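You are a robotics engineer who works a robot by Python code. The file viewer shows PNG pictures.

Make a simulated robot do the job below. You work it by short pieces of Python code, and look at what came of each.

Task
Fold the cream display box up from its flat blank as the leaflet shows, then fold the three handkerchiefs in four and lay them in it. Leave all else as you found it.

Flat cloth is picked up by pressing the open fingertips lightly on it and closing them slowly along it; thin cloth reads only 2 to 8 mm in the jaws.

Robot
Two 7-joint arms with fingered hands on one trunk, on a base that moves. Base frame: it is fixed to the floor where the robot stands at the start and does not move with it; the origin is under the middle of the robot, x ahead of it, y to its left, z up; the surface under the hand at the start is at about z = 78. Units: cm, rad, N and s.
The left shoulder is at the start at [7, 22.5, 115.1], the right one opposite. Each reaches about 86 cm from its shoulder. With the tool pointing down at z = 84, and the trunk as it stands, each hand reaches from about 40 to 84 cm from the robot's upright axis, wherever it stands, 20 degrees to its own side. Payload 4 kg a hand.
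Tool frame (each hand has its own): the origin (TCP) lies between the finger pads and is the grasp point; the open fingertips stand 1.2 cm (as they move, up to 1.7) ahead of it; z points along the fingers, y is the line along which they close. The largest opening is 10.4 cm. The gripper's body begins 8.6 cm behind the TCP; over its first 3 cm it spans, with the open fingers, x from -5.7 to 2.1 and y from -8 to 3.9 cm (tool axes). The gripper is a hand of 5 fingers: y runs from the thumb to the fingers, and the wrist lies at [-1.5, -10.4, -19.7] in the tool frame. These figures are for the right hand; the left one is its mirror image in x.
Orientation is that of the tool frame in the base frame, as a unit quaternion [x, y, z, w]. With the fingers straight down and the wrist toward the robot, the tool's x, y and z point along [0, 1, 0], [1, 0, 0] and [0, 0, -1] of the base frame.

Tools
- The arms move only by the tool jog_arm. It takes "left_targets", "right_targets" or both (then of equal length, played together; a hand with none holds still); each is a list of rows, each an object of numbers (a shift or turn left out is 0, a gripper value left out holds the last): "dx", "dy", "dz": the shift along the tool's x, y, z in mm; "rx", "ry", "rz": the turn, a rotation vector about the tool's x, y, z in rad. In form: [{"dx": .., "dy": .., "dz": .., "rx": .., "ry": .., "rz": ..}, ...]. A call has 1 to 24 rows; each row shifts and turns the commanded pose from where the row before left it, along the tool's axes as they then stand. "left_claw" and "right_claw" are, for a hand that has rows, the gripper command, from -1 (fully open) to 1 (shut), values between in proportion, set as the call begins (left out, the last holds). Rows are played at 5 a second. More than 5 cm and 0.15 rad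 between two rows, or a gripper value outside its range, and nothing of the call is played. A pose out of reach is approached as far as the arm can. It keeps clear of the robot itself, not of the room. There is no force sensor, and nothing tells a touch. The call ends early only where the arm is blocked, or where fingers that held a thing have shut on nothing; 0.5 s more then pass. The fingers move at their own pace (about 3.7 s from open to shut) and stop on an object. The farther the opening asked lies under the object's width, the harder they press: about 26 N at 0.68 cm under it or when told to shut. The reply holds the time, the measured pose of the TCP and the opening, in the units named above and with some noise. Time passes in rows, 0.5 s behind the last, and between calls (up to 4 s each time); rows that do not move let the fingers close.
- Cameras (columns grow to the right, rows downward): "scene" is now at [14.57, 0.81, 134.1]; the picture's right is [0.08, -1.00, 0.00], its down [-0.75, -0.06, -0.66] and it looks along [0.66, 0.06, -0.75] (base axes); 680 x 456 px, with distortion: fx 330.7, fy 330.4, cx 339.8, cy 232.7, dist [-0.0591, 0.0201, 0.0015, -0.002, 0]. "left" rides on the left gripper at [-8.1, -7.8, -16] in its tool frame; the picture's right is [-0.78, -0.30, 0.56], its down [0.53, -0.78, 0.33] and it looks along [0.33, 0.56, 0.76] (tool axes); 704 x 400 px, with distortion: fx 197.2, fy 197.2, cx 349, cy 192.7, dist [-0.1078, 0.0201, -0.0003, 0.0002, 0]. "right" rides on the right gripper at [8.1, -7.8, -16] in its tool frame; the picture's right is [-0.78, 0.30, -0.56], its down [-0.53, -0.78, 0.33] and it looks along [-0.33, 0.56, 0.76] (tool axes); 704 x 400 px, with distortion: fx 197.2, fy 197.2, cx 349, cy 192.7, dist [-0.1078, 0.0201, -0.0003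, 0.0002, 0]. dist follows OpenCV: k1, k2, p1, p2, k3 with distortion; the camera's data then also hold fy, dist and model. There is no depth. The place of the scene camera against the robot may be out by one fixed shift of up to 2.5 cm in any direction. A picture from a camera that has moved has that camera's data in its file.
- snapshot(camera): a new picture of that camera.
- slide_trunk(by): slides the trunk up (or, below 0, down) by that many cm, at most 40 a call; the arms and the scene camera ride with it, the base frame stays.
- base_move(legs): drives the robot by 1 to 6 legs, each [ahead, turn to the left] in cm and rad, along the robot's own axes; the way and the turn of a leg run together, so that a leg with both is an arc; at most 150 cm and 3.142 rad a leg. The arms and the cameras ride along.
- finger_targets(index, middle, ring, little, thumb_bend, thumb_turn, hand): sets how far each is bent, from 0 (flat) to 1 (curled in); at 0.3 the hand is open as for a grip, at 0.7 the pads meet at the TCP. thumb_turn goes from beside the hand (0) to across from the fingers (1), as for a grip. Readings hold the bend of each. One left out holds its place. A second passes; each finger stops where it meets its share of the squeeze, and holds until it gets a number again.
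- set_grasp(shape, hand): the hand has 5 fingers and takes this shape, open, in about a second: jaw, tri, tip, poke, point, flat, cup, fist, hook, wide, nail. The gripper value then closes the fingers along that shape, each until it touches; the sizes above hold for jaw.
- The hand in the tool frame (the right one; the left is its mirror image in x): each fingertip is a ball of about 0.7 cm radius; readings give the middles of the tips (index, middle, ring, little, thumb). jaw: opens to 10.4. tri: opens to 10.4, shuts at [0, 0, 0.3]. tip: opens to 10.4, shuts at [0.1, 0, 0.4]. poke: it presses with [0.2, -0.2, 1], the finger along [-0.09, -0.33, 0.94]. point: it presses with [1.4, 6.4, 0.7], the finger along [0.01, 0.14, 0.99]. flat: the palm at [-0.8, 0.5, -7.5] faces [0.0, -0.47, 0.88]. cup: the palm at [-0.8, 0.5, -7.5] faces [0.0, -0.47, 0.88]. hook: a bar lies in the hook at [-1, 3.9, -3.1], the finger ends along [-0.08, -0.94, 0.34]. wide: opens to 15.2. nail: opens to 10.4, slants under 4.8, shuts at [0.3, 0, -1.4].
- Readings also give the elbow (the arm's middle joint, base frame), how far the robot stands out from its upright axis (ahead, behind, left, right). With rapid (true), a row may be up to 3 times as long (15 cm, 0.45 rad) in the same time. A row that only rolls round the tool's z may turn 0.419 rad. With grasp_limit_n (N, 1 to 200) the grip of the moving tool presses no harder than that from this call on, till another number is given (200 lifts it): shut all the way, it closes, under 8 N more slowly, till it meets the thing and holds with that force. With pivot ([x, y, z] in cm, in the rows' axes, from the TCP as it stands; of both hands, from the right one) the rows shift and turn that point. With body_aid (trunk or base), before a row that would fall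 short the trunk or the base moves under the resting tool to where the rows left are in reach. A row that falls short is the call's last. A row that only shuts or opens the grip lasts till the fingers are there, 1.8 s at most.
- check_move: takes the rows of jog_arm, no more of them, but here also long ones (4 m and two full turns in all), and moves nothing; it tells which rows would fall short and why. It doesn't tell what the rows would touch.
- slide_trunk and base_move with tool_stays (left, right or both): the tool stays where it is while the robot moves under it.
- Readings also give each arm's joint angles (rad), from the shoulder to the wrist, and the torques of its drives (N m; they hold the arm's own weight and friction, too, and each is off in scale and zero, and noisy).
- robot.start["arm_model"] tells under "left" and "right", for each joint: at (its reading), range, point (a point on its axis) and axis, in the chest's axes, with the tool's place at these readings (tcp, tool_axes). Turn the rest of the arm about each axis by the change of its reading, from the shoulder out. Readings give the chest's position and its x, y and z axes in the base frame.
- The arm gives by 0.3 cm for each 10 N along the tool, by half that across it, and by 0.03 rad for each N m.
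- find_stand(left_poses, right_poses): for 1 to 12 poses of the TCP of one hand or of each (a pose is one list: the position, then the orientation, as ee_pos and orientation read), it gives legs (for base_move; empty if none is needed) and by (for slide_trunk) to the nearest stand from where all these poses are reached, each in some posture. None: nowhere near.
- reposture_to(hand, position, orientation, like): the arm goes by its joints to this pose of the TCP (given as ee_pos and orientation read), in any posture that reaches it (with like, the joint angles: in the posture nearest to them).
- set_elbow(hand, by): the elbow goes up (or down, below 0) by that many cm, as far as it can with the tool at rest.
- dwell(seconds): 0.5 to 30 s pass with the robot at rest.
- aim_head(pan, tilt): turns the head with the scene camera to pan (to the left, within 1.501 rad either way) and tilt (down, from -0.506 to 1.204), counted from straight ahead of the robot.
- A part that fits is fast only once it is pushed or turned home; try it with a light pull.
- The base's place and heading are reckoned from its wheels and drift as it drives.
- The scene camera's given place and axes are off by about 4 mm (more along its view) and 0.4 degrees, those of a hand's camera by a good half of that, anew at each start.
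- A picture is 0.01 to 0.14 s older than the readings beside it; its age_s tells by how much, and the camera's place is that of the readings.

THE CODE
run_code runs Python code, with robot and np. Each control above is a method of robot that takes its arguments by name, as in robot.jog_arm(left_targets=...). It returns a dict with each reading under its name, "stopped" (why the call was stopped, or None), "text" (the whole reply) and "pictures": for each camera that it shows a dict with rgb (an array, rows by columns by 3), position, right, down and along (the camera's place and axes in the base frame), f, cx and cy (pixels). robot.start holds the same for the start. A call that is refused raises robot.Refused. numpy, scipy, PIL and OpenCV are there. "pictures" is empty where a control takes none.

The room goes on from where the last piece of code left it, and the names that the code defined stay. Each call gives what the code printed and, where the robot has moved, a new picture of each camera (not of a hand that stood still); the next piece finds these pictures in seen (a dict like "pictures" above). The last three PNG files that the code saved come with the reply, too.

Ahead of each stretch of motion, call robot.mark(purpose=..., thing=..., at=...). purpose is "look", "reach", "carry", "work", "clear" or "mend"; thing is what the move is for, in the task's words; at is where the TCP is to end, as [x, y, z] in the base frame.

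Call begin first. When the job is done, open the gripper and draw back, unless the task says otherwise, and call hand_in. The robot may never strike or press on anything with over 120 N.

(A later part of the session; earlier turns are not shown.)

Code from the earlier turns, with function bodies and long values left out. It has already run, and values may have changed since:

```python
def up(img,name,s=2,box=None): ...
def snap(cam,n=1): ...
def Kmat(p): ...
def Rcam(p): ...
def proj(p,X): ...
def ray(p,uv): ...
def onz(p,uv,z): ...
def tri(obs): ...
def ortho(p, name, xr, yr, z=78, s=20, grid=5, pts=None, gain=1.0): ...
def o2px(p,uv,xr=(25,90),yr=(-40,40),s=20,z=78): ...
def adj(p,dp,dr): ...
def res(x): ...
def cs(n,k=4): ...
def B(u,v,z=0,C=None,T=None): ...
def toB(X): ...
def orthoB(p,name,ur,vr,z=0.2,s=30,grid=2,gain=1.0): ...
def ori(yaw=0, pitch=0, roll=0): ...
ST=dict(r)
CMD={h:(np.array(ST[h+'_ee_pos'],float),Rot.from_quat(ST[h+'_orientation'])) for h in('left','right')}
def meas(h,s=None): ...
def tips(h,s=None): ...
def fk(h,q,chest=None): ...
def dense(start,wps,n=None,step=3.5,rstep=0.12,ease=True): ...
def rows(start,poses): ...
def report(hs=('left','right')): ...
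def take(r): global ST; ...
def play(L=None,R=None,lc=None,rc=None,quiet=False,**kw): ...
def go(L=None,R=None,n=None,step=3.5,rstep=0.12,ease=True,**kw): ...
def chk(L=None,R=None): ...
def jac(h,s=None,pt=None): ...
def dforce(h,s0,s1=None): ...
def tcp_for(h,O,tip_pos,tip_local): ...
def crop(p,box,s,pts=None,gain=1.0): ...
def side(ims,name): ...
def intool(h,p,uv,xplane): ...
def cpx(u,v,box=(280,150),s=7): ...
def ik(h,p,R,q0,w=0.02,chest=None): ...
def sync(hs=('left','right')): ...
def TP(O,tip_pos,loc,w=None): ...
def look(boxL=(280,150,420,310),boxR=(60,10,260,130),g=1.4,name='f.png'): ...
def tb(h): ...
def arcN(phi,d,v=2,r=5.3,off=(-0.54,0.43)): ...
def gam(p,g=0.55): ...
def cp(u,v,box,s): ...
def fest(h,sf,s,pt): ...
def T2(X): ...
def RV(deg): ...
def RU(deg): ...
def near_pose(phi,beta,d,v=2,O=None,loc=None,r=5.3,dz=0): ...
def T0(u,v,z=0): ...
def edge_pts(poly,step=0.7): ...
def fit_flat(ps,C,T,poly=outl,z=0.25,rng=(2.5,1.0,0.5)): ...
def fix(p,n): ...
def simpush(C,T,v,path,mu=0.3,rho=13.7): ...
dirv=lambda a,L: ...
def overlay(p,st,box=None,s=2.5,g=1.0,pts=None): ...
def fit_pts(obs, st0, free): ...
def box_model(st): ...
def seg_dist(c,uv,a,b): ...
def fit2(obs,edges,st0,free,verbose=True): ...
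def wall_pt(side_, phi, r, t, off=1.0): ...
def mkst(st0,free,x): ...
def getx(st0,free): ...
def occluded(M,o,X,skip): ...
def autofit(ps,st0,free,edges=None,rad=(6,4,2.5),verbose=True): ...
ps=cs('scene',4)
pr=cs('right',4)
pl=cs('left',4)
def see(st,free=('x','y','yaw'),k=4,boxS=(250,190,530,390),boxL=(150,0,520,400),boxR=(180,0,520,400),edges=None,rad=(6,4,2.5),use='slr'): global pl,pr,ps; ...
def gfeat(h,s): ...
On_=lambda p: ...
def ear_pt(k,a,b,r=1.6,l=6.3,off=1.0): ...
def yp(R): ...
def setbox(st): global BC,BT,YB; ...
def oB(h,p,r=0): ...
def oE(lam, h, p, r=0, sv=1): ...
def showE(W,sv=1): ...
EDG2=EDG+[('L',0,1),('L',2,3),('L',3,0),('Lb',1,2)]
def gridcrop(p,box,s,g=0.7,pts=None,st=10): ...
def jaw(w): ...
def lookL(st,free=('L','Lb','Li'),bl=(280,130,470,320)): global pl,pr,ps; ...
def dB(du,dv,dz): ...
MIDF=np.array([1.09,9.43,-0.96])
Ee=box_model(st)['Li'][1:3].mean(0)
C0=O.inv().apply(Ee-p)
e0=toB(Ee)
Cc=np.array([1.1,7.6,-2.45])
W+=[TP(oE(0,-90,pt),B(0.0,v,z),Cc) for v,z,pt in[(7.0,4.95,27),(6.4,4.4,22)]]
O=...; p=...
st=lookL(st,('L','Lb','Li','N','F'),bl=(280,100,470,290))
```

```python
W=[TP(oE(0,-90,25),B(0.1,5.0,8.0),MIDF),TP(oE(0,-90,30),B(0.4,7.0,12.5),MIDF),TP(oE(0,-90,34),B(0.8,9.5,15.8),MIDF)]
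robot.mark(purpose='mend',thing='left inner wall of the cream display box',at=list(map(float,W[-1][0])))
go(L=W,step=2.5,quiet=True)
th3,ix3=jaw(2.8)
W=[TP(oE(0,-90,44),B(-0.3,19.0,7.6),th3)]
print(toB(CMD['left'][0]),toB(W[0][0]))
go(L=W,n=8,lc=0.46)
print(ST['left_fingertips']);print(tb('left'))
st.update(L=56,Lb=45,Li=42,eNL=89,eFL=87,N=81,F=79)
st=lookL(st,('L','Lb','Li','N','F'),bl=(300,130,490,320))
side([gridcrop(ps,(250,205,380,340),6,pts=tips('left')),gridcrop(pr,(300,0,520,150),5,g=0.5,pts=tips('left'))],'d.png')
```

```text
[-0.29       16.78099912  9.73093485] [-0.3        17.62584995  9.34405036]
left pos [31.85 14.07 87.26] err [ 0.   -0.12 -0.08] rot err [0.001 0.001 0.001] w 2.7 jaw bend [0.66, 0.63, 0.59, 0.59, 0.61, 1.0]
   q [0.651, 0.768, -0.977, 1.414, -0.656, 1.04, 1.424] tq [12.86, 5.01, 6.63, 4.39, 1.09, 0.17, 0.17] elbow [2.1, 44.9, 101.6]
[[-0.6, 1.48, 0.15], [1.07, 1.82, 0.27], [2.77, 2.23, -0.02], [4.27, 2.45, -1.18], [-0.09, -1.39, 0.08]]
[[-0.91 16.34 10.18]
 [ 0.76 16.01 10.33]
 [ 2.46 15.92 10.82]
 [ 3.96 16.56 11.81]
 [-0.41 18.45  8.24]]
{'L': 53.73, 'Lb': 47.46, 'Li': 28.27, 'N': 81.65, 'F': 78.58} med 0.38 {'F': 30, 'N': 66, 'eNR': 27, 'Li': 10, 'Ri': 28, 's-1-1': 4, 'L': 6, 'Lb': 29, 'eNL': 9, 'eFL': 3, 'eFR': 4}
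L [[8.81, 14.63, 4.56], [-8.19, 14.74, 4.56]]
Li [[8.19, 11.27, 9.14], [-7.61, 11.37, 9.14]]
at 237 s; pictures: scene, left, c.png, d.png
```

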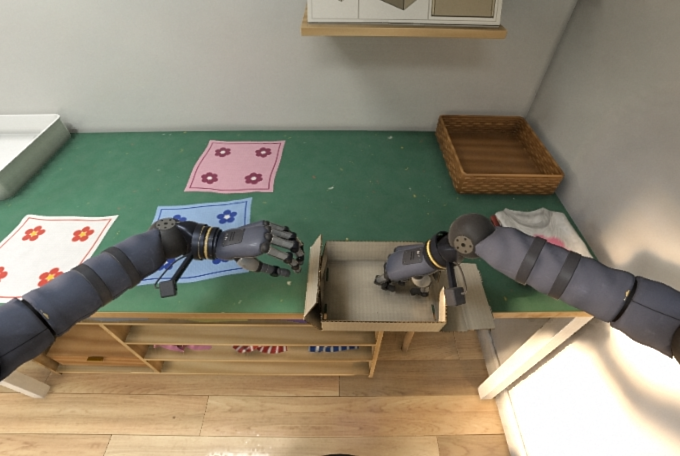

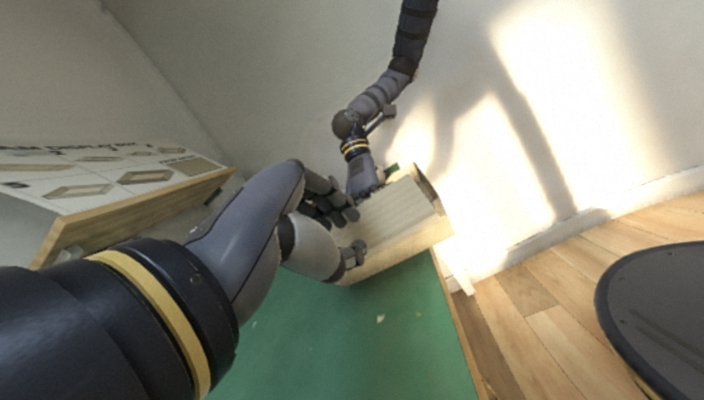

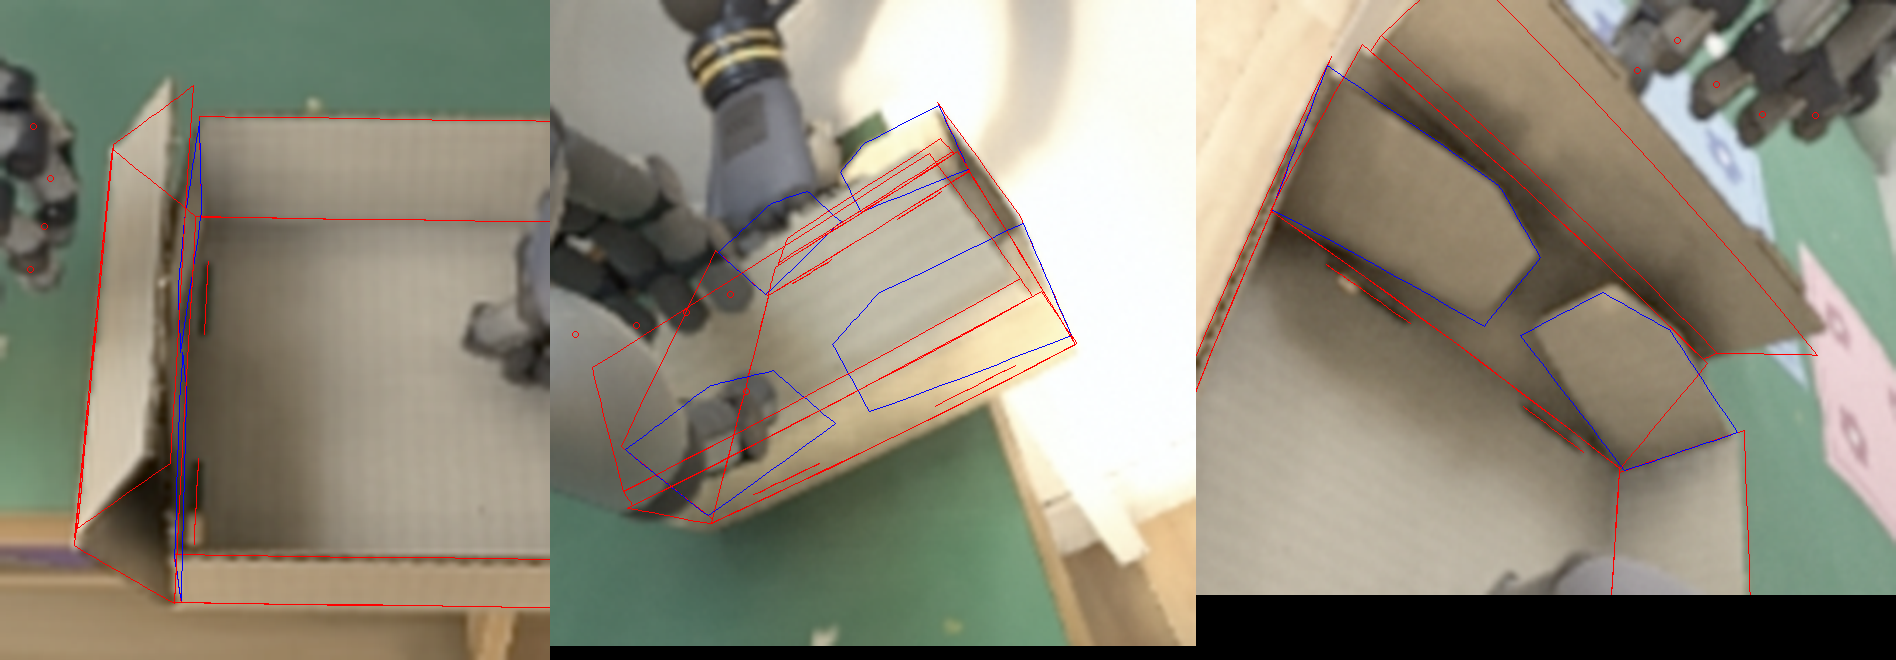

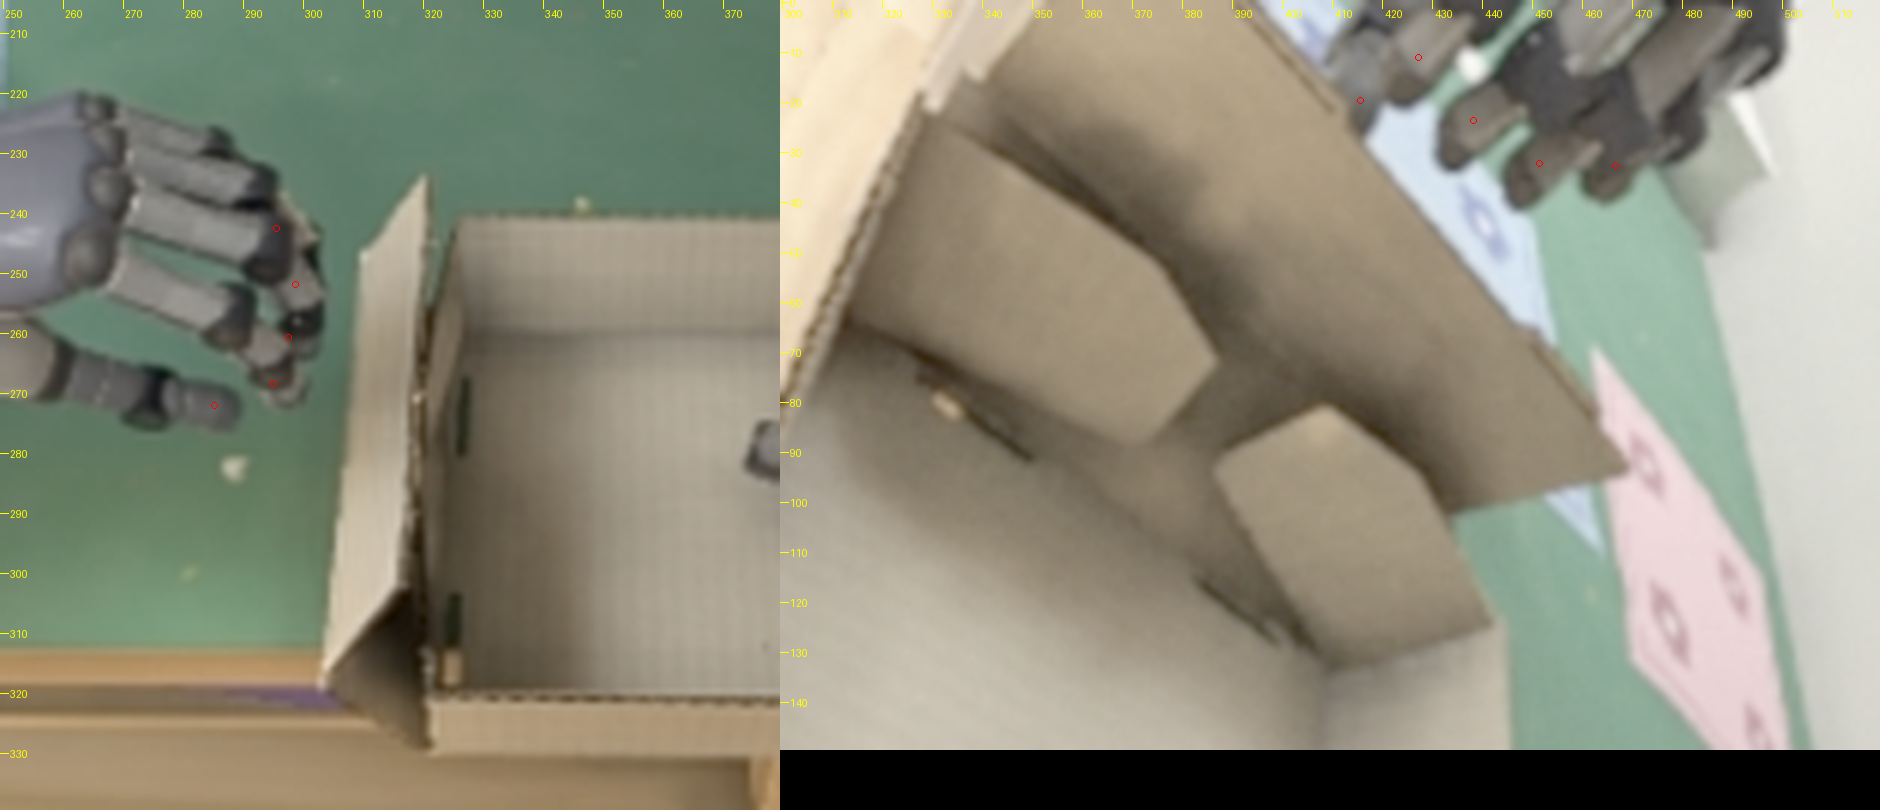

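```python
W=[TP(oE(0,-90,45),B(-0.4,17.8,5.4),th3)]
robot.mark(purpose='work',thing='left inner wall of the cream display box',at=list(map(float,TP(oE(0,-90,22),B(-0.4,12.5,4.3),th3)[0])))
go(L=W,n=3,lc=0.42,quiet=True)
F_=np.array(ST['left_fingertips']);print(ST['left_width'],F_.tolist())
if F_[0,1]-F_[4,1]>3.8:
    th3=F_[4].copy()
    W=[TP(oE(0,-90,pt),B(-0.4,v,z),th3) for v,z,pt in[(14.8,4.8,45),(13.4,4.5,44),(12.7,4.4,36),(12.5,4.3,23)]]
    for p,O in W: print(toB(p+O.apply(F_[0])).round(2))
    go(L=W,step=1.2,rstep=0.08)
    print(ST['left_fingertips']);print(tb('left'))
    st.update(L=88,Lb=55,Li=55,eNL=90,eFL=90,N=85,F=85)
    st=lookL(st,('L','Lb','Li','N','F'),bl=(280,130,470,320))
    side([gridcrop(ps,(250,205,380,340),6,pts=tips('left')),gridcrop(pr,(300,0,520,150),5,g=0.5,pts=tips('left'))],'d.png')
```

```text
3.13 [[-0.6, 2.25, 0.42], [1.1, 2.1, 0.38], [2.83, 2.31, -0.04], [4.38, 2.54, -1.21], [-0.06, -2.32, 0.32]]
[-0.94 11.5   7.96]
[-0.94 10.04  7.6 ]
[-0.94  8.94  7.01]
[-0.94  8.25  5.99]
left pos [32.81  7.16 83.72] err [0.04 0.05 0.22] rot err [ 0.001 -0.009  0.003] w 2.67 jaw bend [0.6, 0.61, 0.64, 0.63, 0.59, 1.0]
   q [0.916, 0.674, -1.332, 1.539, -1.07, 0.738, 1.871] tq [11.84, 0.71, 4.7, 3.35, 0.22, -0.34, 0.11] elbow [8.1, 43.0, 104.7]
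[[-0.64, 1.96, 0.46], [1.08, 1.88, 0.28], [2.76, 1.57, 0.03], [4.26, 1.81, -1.21], [-0.06, -2.32, 0.32]]
[[-0.93  8.55  6.06]
 [ 0.79  8.7   6.21]
 [ 2.47  9.08  6.33]
 [ 3.95  9.35  7.58]
 [-0.35 12.54  4.52]]
{'L': 87.27, 'Lb': 84.43, 'Li': 18.92, 'N': 84.04, 'F': 90.39} med 0.52 {'F': 13, 'N': 60, 'eFR': 8, 'eNR': 26, 'Li': 37, 'Ri': 27, 's-1-1': 8, 'L': 21, 'Lb': 21, 'eNL': 4}
L [[8.79, 11.72, 5.59], [-8.21, 11.83, 5.59]]
Li [[8.16, 6.07, 4.75], [-7.64, 6.17, 4.75]]
at 241 s; pictures: scene, left, c.png, d.png
```

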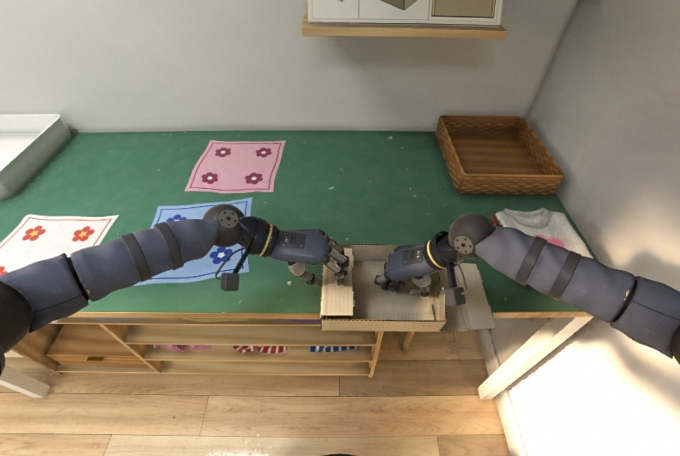

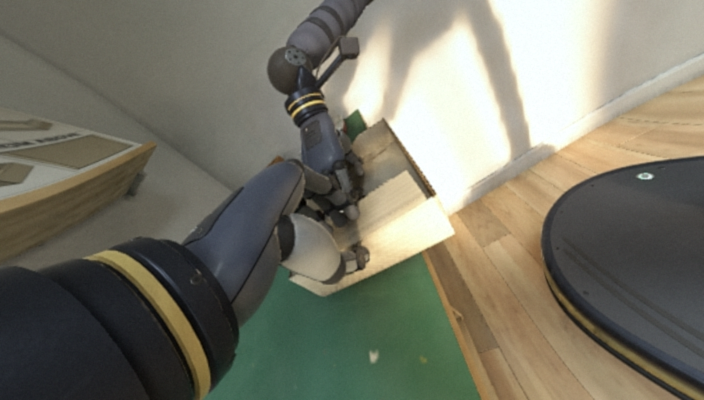

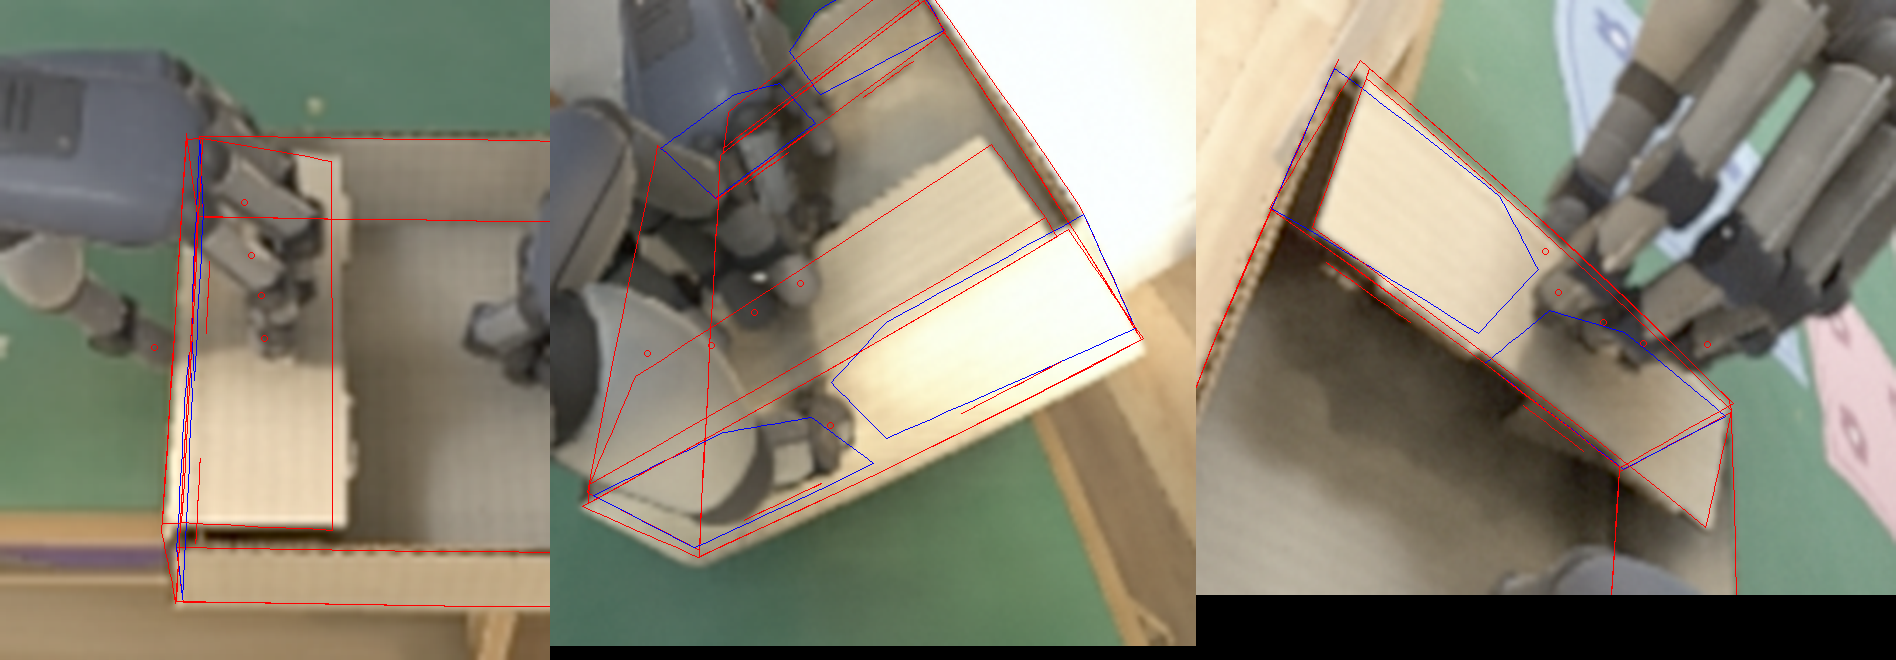

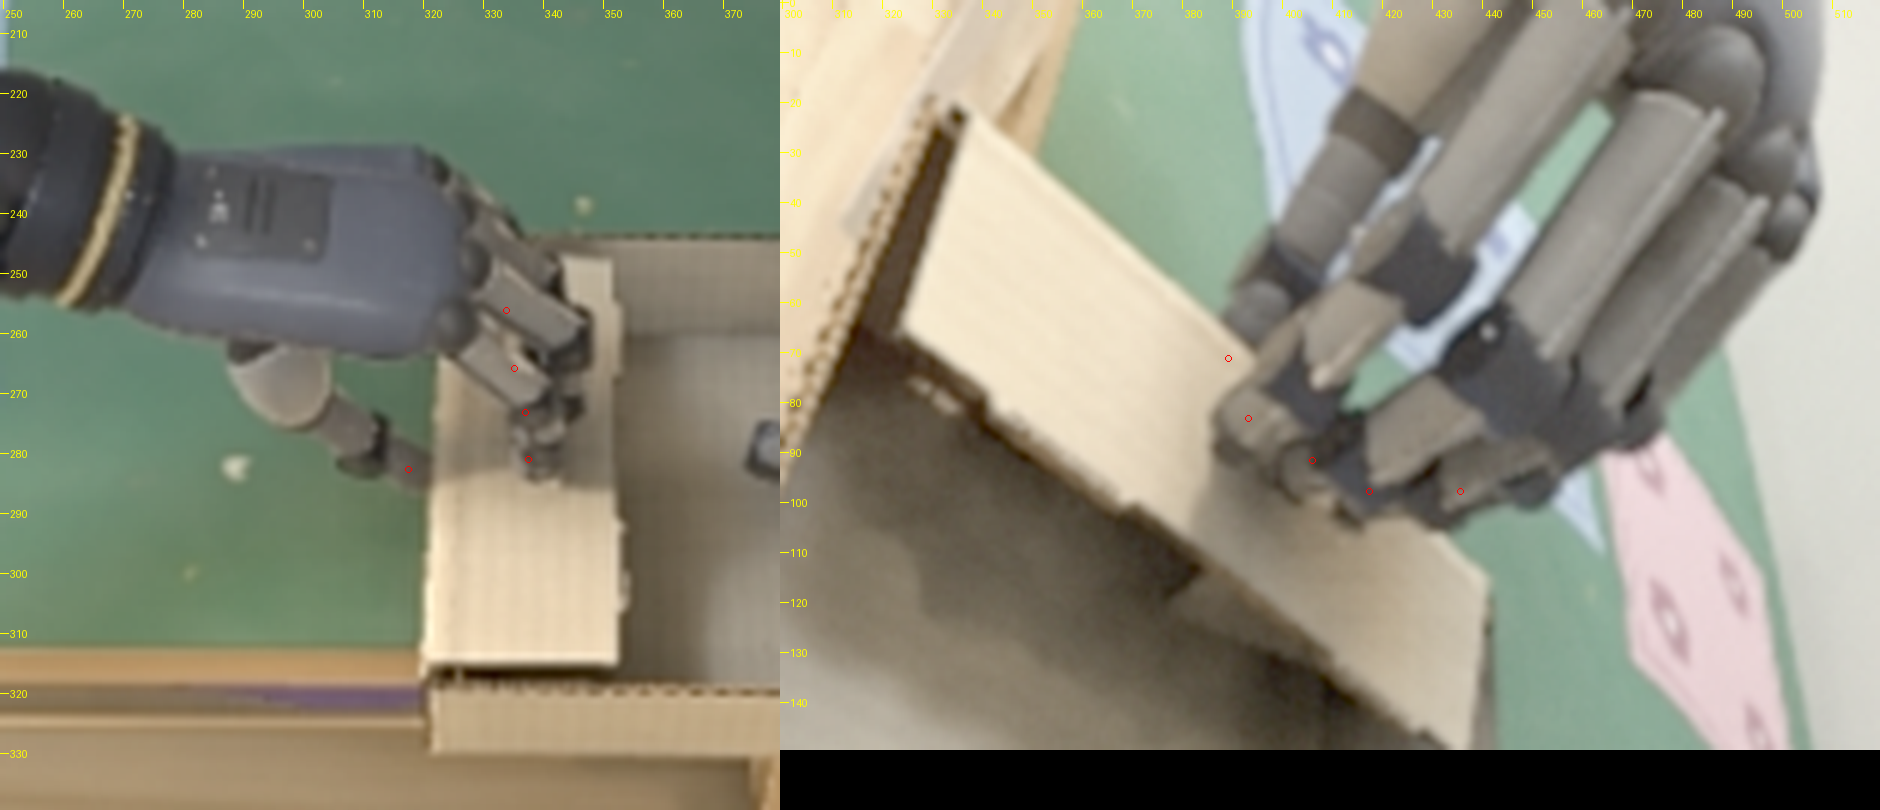

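```python
pr8=cs('right',12)
for nm,uv in [('FL corner',(377.5,121)),('FL b',(400,129))]:
    for z in (78.4,78.8): print(nm,z,toB(np.reshape(onz(pr8,uv,z),-1)[:3]).round(2))
s2=dict(st);s2.update(eNL=90,eFL=105,L=90,Lb=60,Li=40)
side([overlay(pr8,s2,(300,5,470,170),5.5,0.45),gridcrop(pr8,(300,5,470,170),5.5,0.45)],'c.png')
```

```text
FL corner 78.4 [2.12 9.2  0.4 ]
FL corner 78.8 [1.82 8.74 0.8 ]
FL b 78.4 [ 6.29 10.56  0.4 ]
FL b 78.8 [ 5.88 10.07  0.8 ]
at 241 s; pictures: c.png
```

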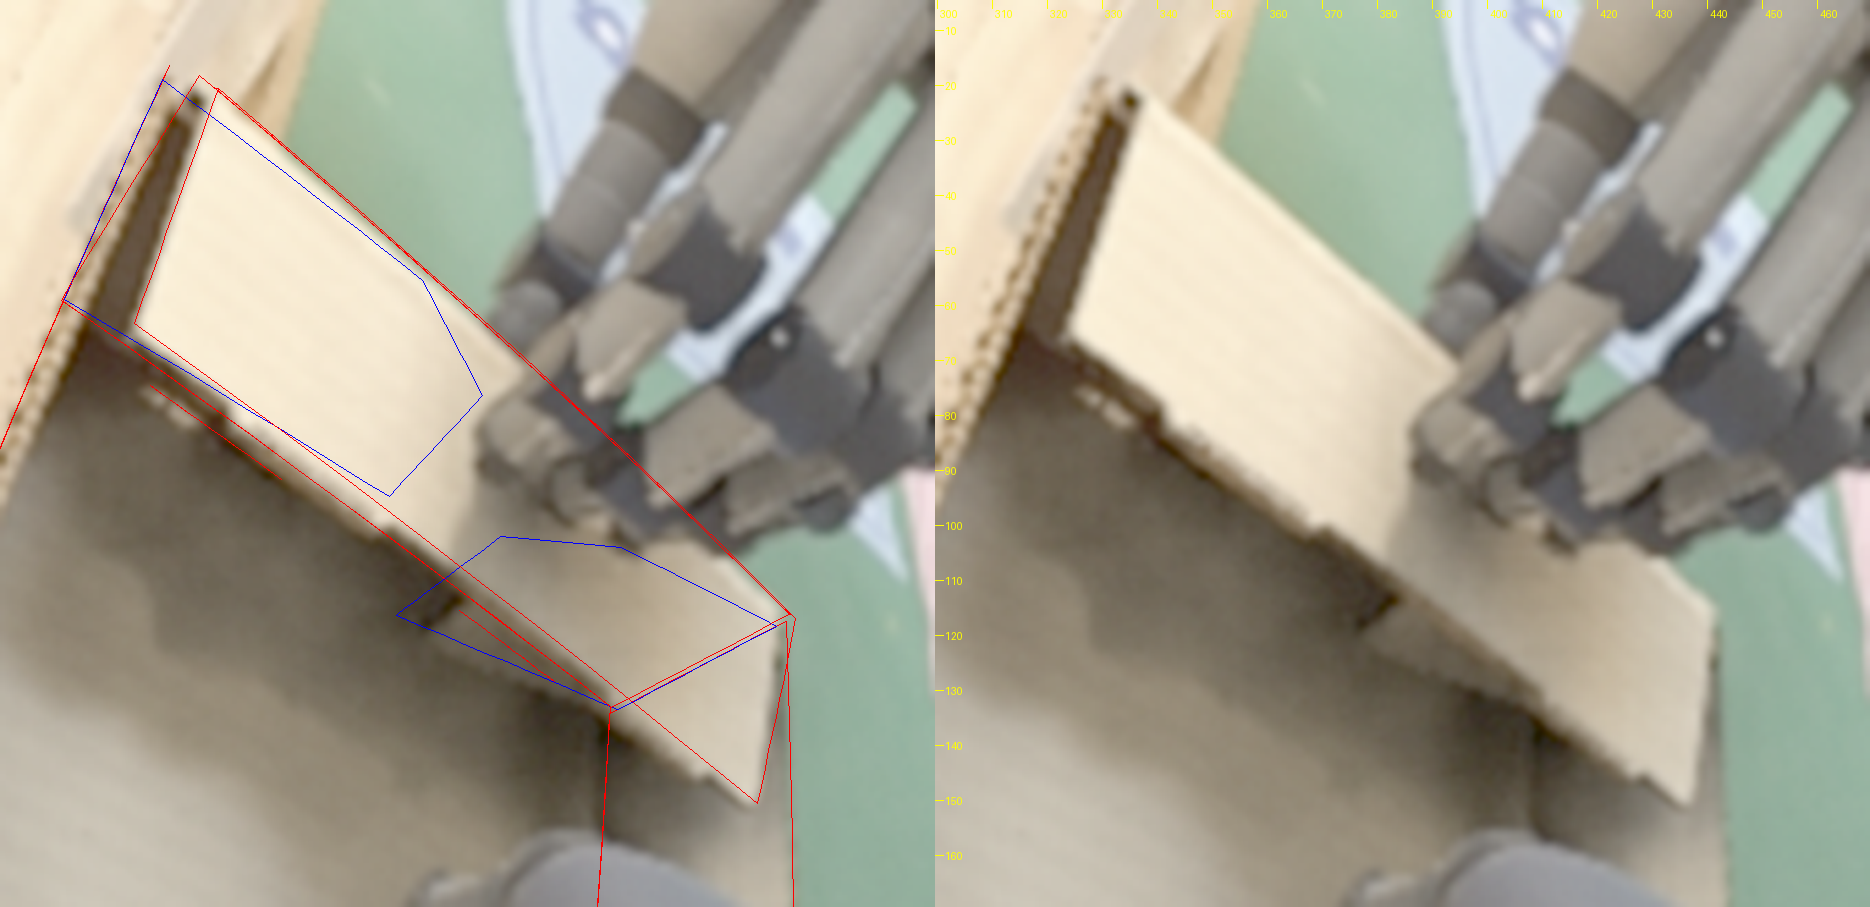

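```python
th3=np.array([-0.06,-2.32,0.32])
W=[TP(oE(0,-90,pt),B(-0.4,v,z),th3) for v,z,pt in[(12.75,4.55,26),(13.0,4.55,26)]]
robot.mark(purpose='work',thing='left inner wall of the cream display box',at=list(map(float,W[-1][0])))
go(L=W,n=3)
print(tb('left'))
st.update(L=85,Lb=60,Li=40,eNL=90,eFL=92)
st=lookL(st,('L','Lb','Li','N','F'),bl=(280,130,470,320))
side([gridcrop(ps,(280,225,380,340),7,pts=tips('left')),gridcrop(pr,(300,5,470,170),5.5,0.45)],'d.png')
```

```text
left pos [32.73  7.52 83.84] err [ 0.04 -0.15 -0.01] rot err [-0.003 -0.003 -0.005] w 2.75 jaw bend [0.59, 0.58, 0.61, 0.6, 0.6, 1.0]
   q [0.869, 0.682, -1.278, 1.518, -1.0, 0.77, 1.78] tq [12.14, 2.88, 5.9, 3.29, 0.6, 0.17, 0.09] elbow [7.3, 43.1, 103.9]
[[-1.    8.78  6.42]
 [ 0.78  8.72  6.53]
 [ 2.4   9.11  6.69]
 [ 3.99  9.37  7.91]
 [-0.31 12.7   4.55]]
{'L': 84.12, 'Lb': 89.02, 'Li': 12.08, 'N': 83.53, 'F': 88.32} med 0.49 {'F': 14, 'N': 59, 'eFR': 6, 'eNR': 21, 'Li': 35, 'Ri': 28, 's-1-1': 9, 'L': 16, 'Lb': 34, 'eNL': 5}
L [[8.8, 12.01, 5.57], [-8.2, 12.12, 5.57]]
Li [[8.16, 6.29, 5.18], [-7.64, 6.39, 5.18]]
at 242 s; pictures: scene, left, c.png, d.png
```

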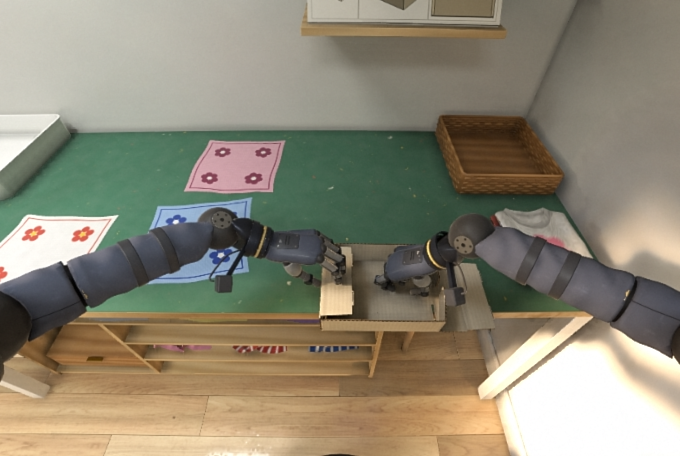

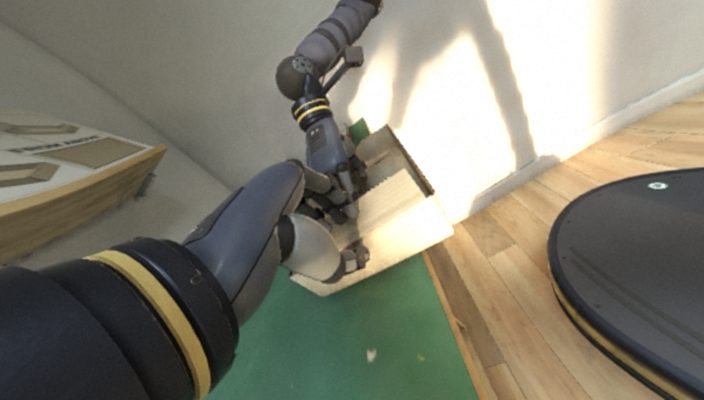

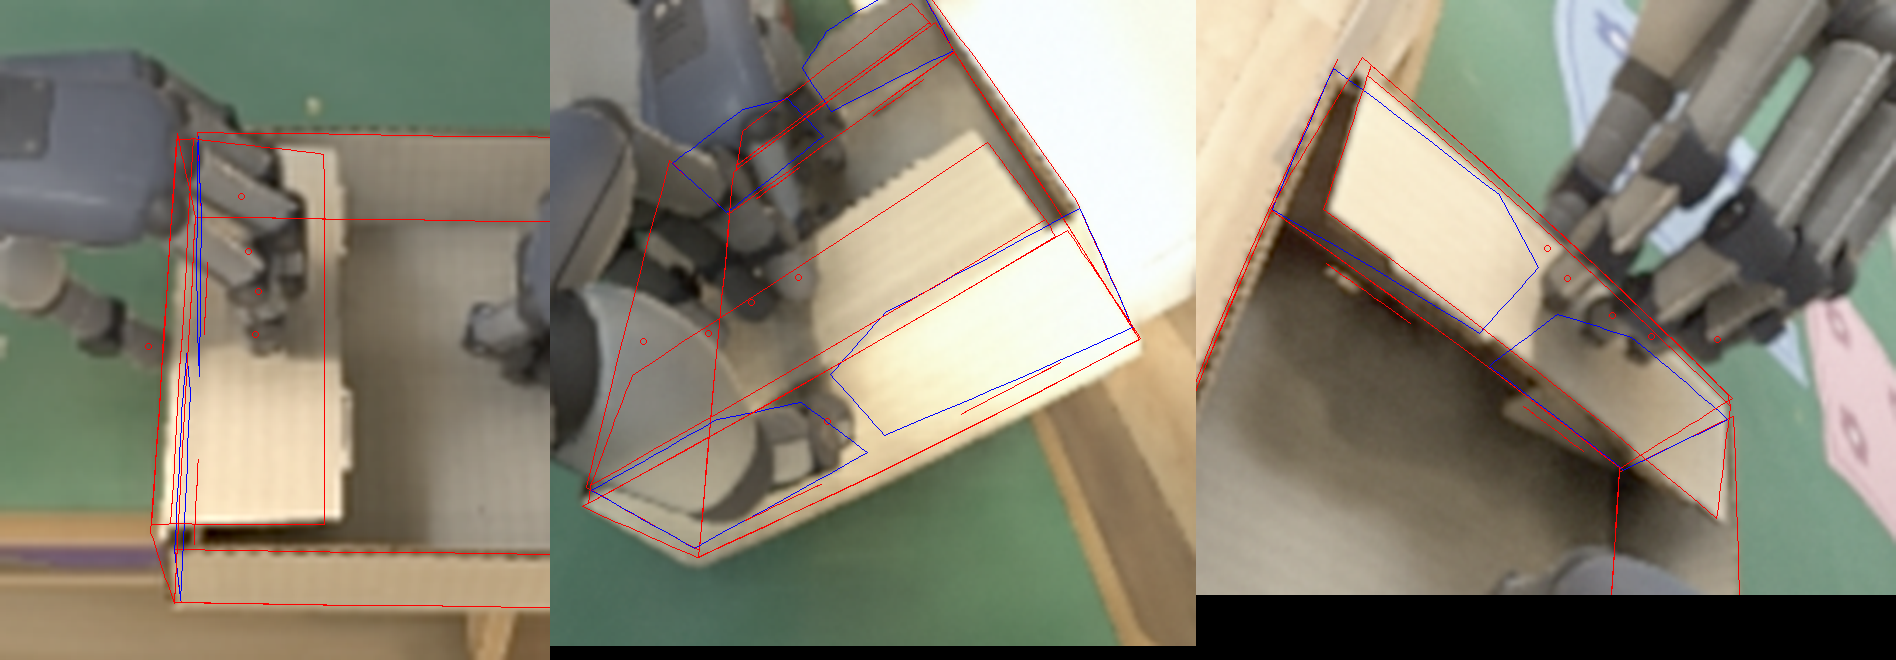

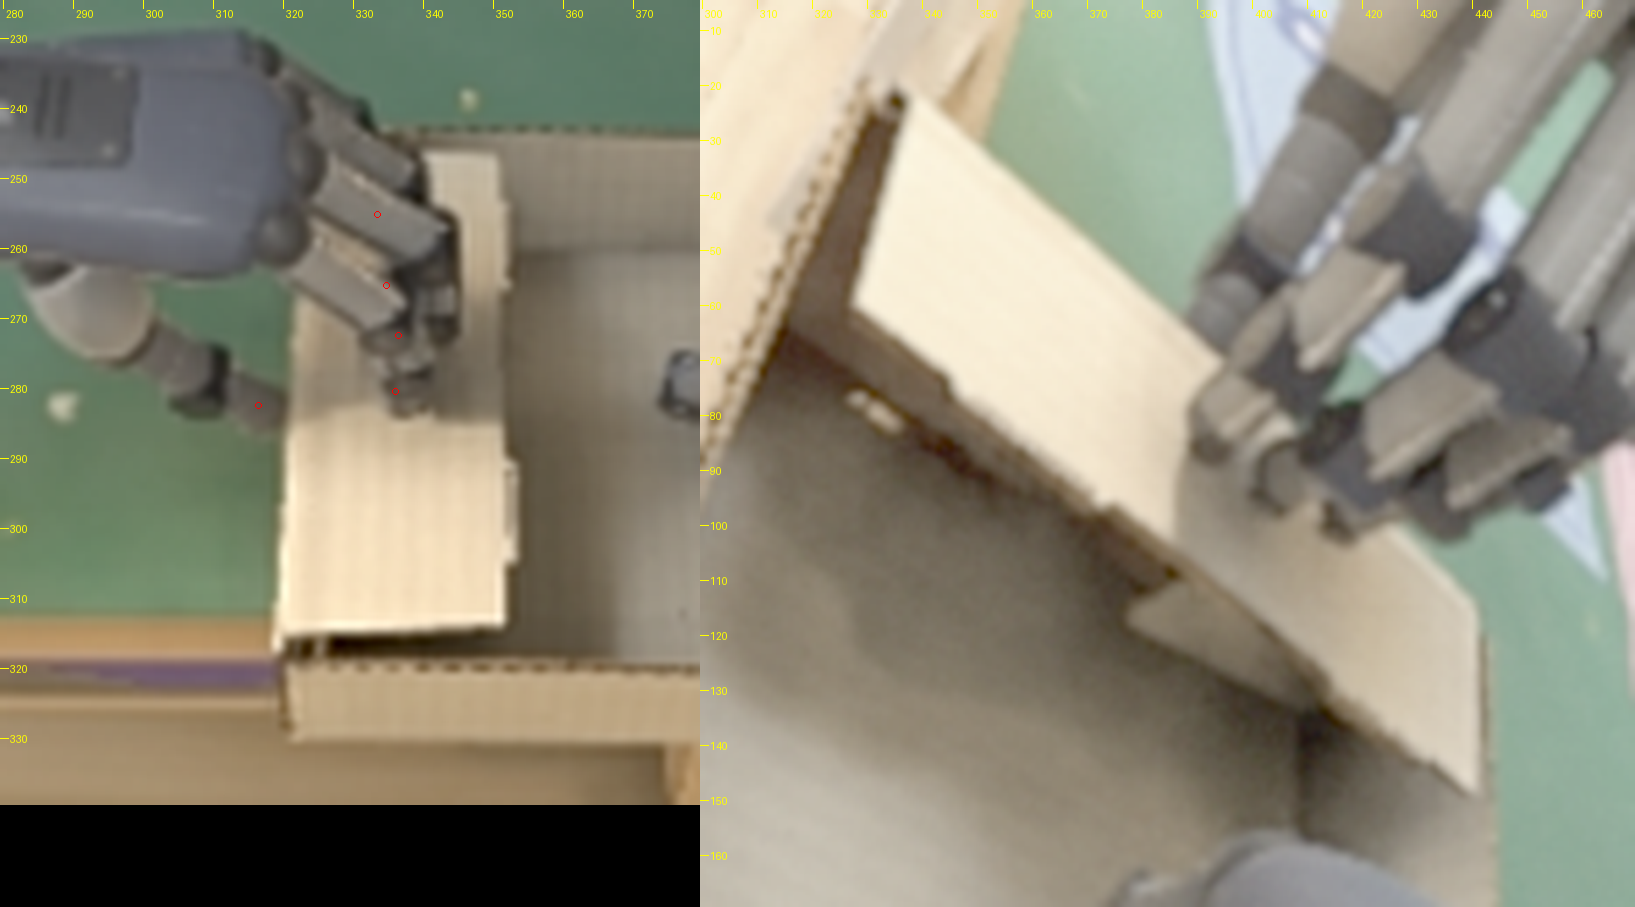

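```python
W=[TP(oE(0,-90,pt),B(-0.4,v,z),th3) for v,z,pt in[(13.5,4.45,26),(14.0,4.35,26)]]
go(L=W,n=4)
print(tb('left'))
st.update(L=78,Lb=80,Li=25,eNL=88,eFL=95)
st=lookL(st,('L','Lb','Li','N','F'),bl=(280,130,470,320))
side([gridcrop(ps,(280,225,380,340),7,pts=tips('left')),gridcrop(pr,(300,5,470,170),5.5,0.45)],'d.png')
```

```text
left pos [32.58  8.45 83.77] err [ 0.02 -0.21  0.12] rot err [-0.005 -0.005 -0.005] w 2.94 jaw bend [0.58, 0.56, 0.58, 0.58, 0.59, 1.0]
   q [0.859, 0.698, -1.265, 1.515, -0.983, 0.785, 1.754] tq [11.91, 4.71, 5.86, 2.48, 0.13, -0.23, 0.06] elbow [6.8, 43.5, 103.9]
[[-1.04  9.69  6.41]
 [ 0.79  9.44  6.4 ]
 [ 2.43  9.78  6.82]
 [ 3.89 10.1   8.02]
 [-0.34 13.72  4.44]]
{'L': 83.32, 'Lb': 72.38, 'Li': 27.15, 'N': 83.75, 'F': 88.86} med 0.46 {'F': 15, 'N': 63, 'eFR': 7, 'eNL': 4, 'eNR': 22, 'Li': 56, 'Ri': 28, 's-1-1': 6, 'L': 15, 'Lb': 30}
L [[8.8, 12.09, 5.56], [-8.2, 12.2, 5.56]]
Li [[8.16, 6.41, 5.58], [-7.64, 6.51, 5.58]]
at 243 s; pictures: scene, left, c.png, d.png
```

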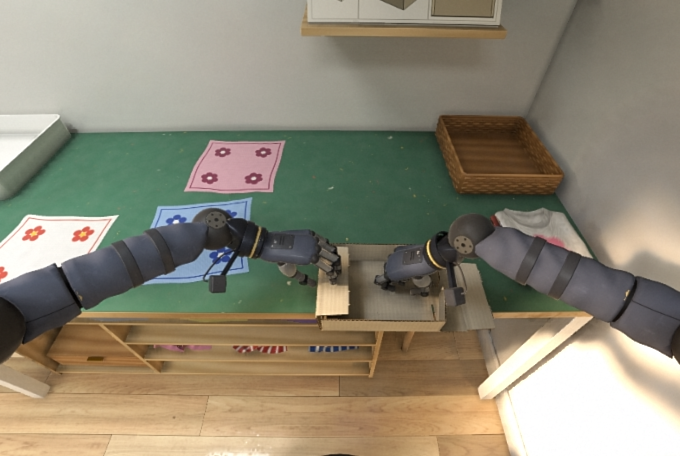

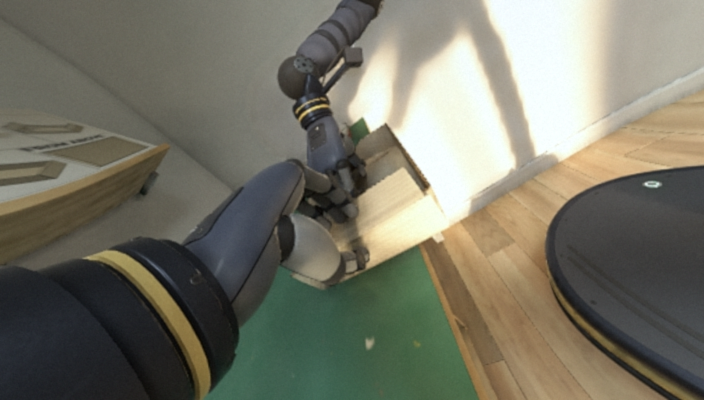

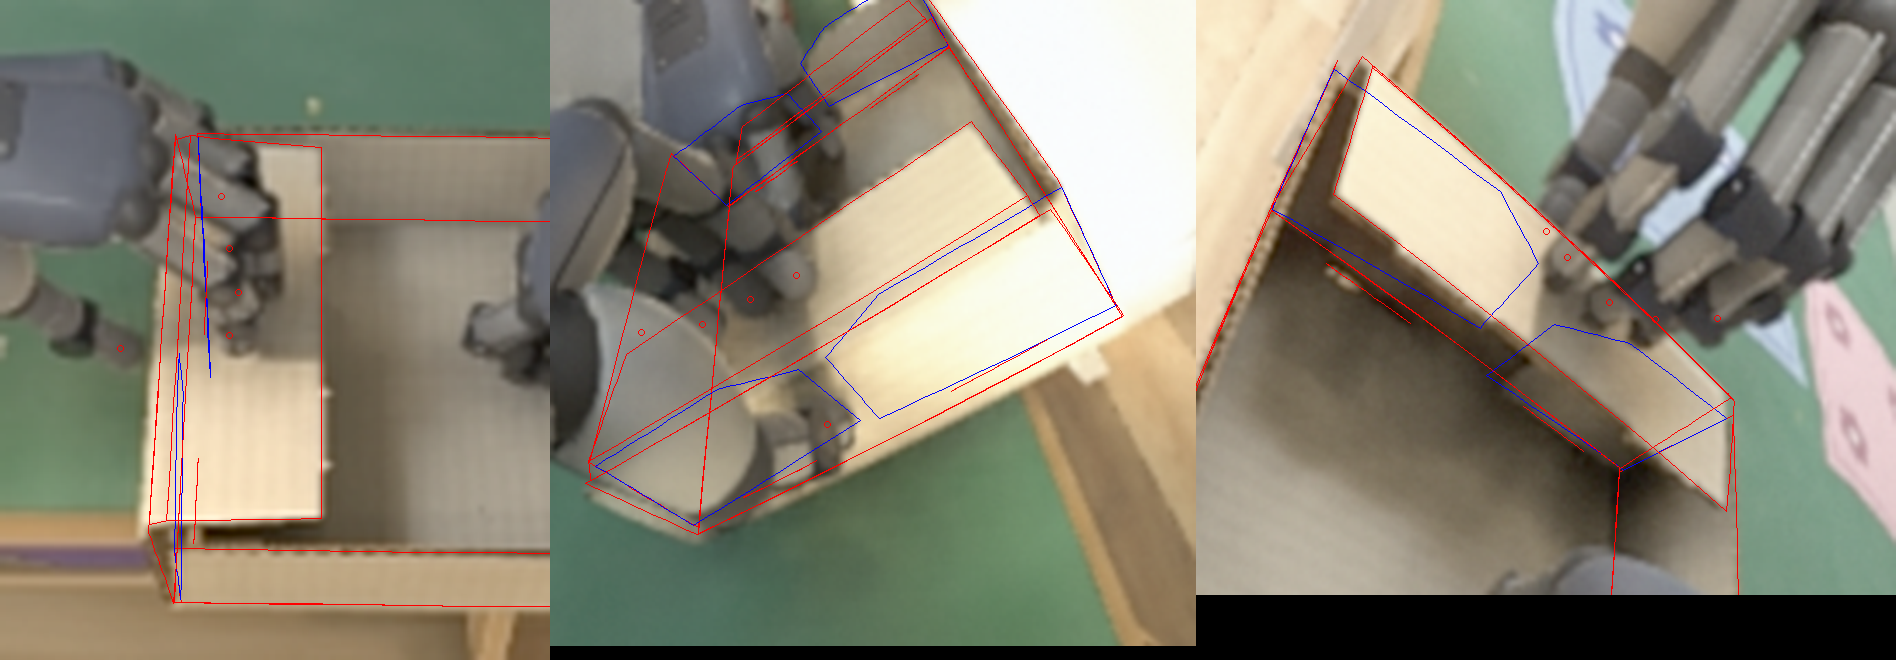

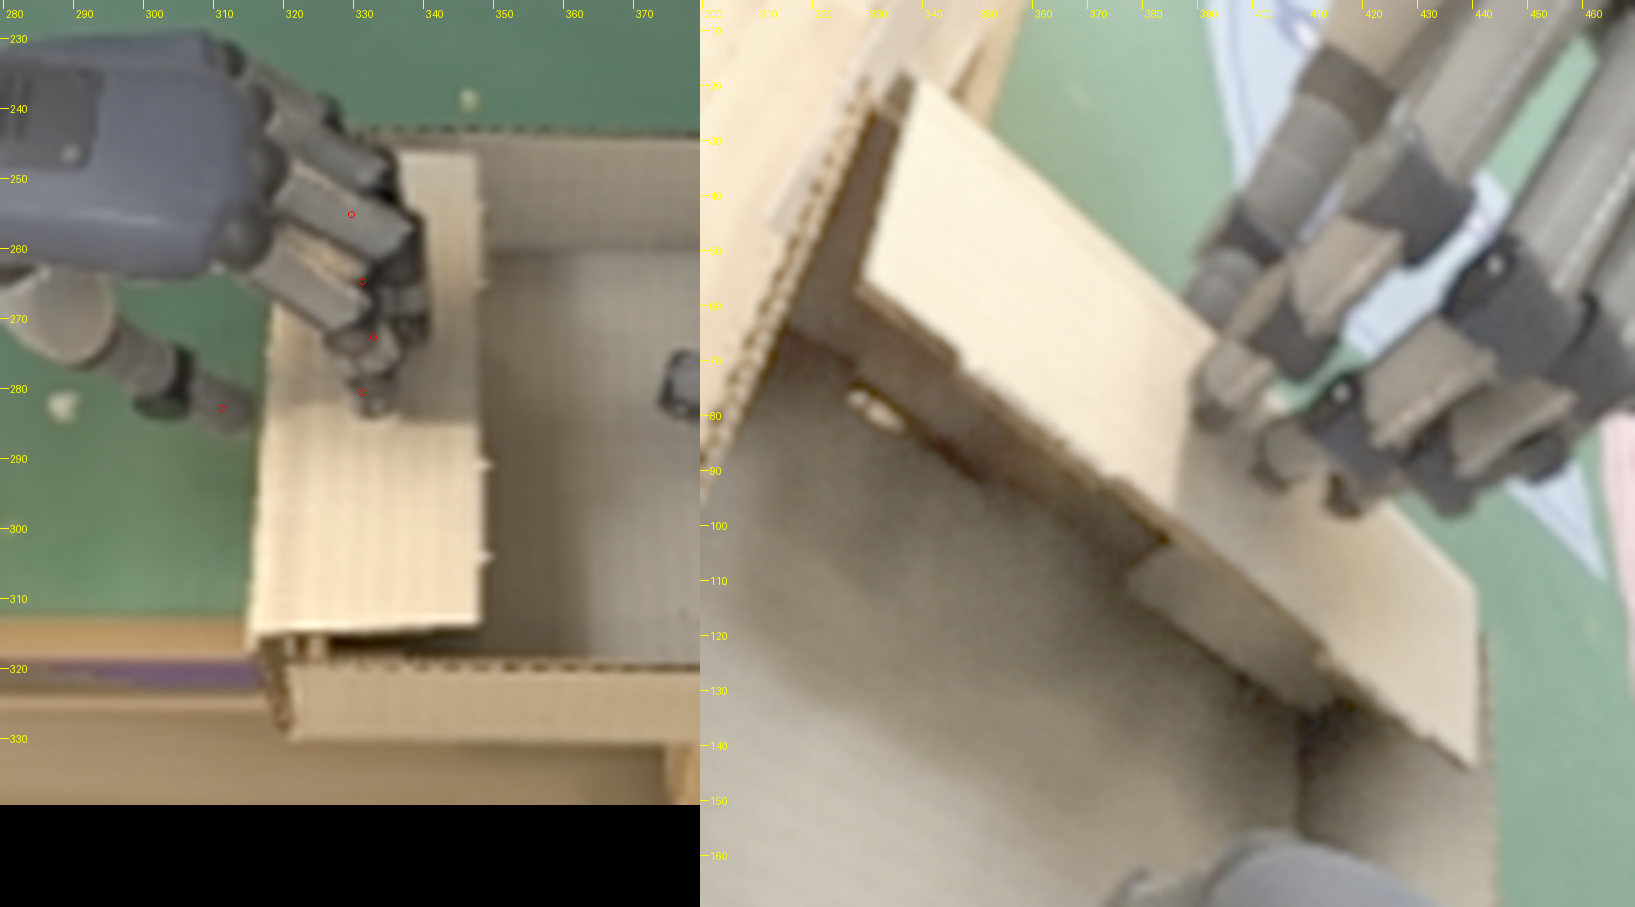

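```python
W=[TP(oE(0,-90,pt),B(-0.4,v,z),th3) for v,z,pt in[(13.85,4.25,12),(13.1,4.2,6),(12.5,4.15,2)]]
go(L=W,step=0.7,rstep=0.07)
print(tb('left'))
st.update(L=88,Lb=80,Li=45,eNL=90,eFL=95)
st=lookL(st,('L','Lb','Li','N','F'),bl=(280,130,470,320))
side([gridcrop(ps,(280,225,380,340),7,pts=tips('left')),gridcrop(pr,(300,5,470,170),5.5,0.45)],'d.png')
```

```text
left pos [32.89  6.77 82.66] err [ 0.08 -0.05  0.11] rot err [-0.003 -0.002 -0.001] w 3.05 jaw bend [0.59, 0.58, 0.58, 0.58, 0.57, 1.0]
   q [1.176, 0.572, -1.597, 1.583, -1.45, 0.778, 2.386] tq [13.01, -0.06, 6.12, 1.98, 0.27, -0.41, 0.14] elbow [13.3, 40.8, 109.6]
[[-0.95  7.91  4.36]
 [ 0.82  7.95  4.17]
 [ 2.52  7.83  4.77]
 [ 3.99  7.65  6.  ]
 [-0.24 12.68  4.26]]
{'L': 86.06, 'Lb': 83.32, 'Li': 41.64, 'N': 85.76, 'F': 95.19} med 0.56 {'F': 9, 'N': 63, 'eFR': 5, 'eNL': 11, 'eNR': 28, 'Li': 11, 'Ri': 35, 's-1-1': 9, 'L': 12, 'Lb': 23}
L [[8.8, 11.83, 5.59], [-8.2, 11.94, 5.59]]
Li [[8.16, 6.83, 3.08], [-7.64, 6.93, 3.08]]
at 245 s; pictures: scene, left, c.png, d.png
```

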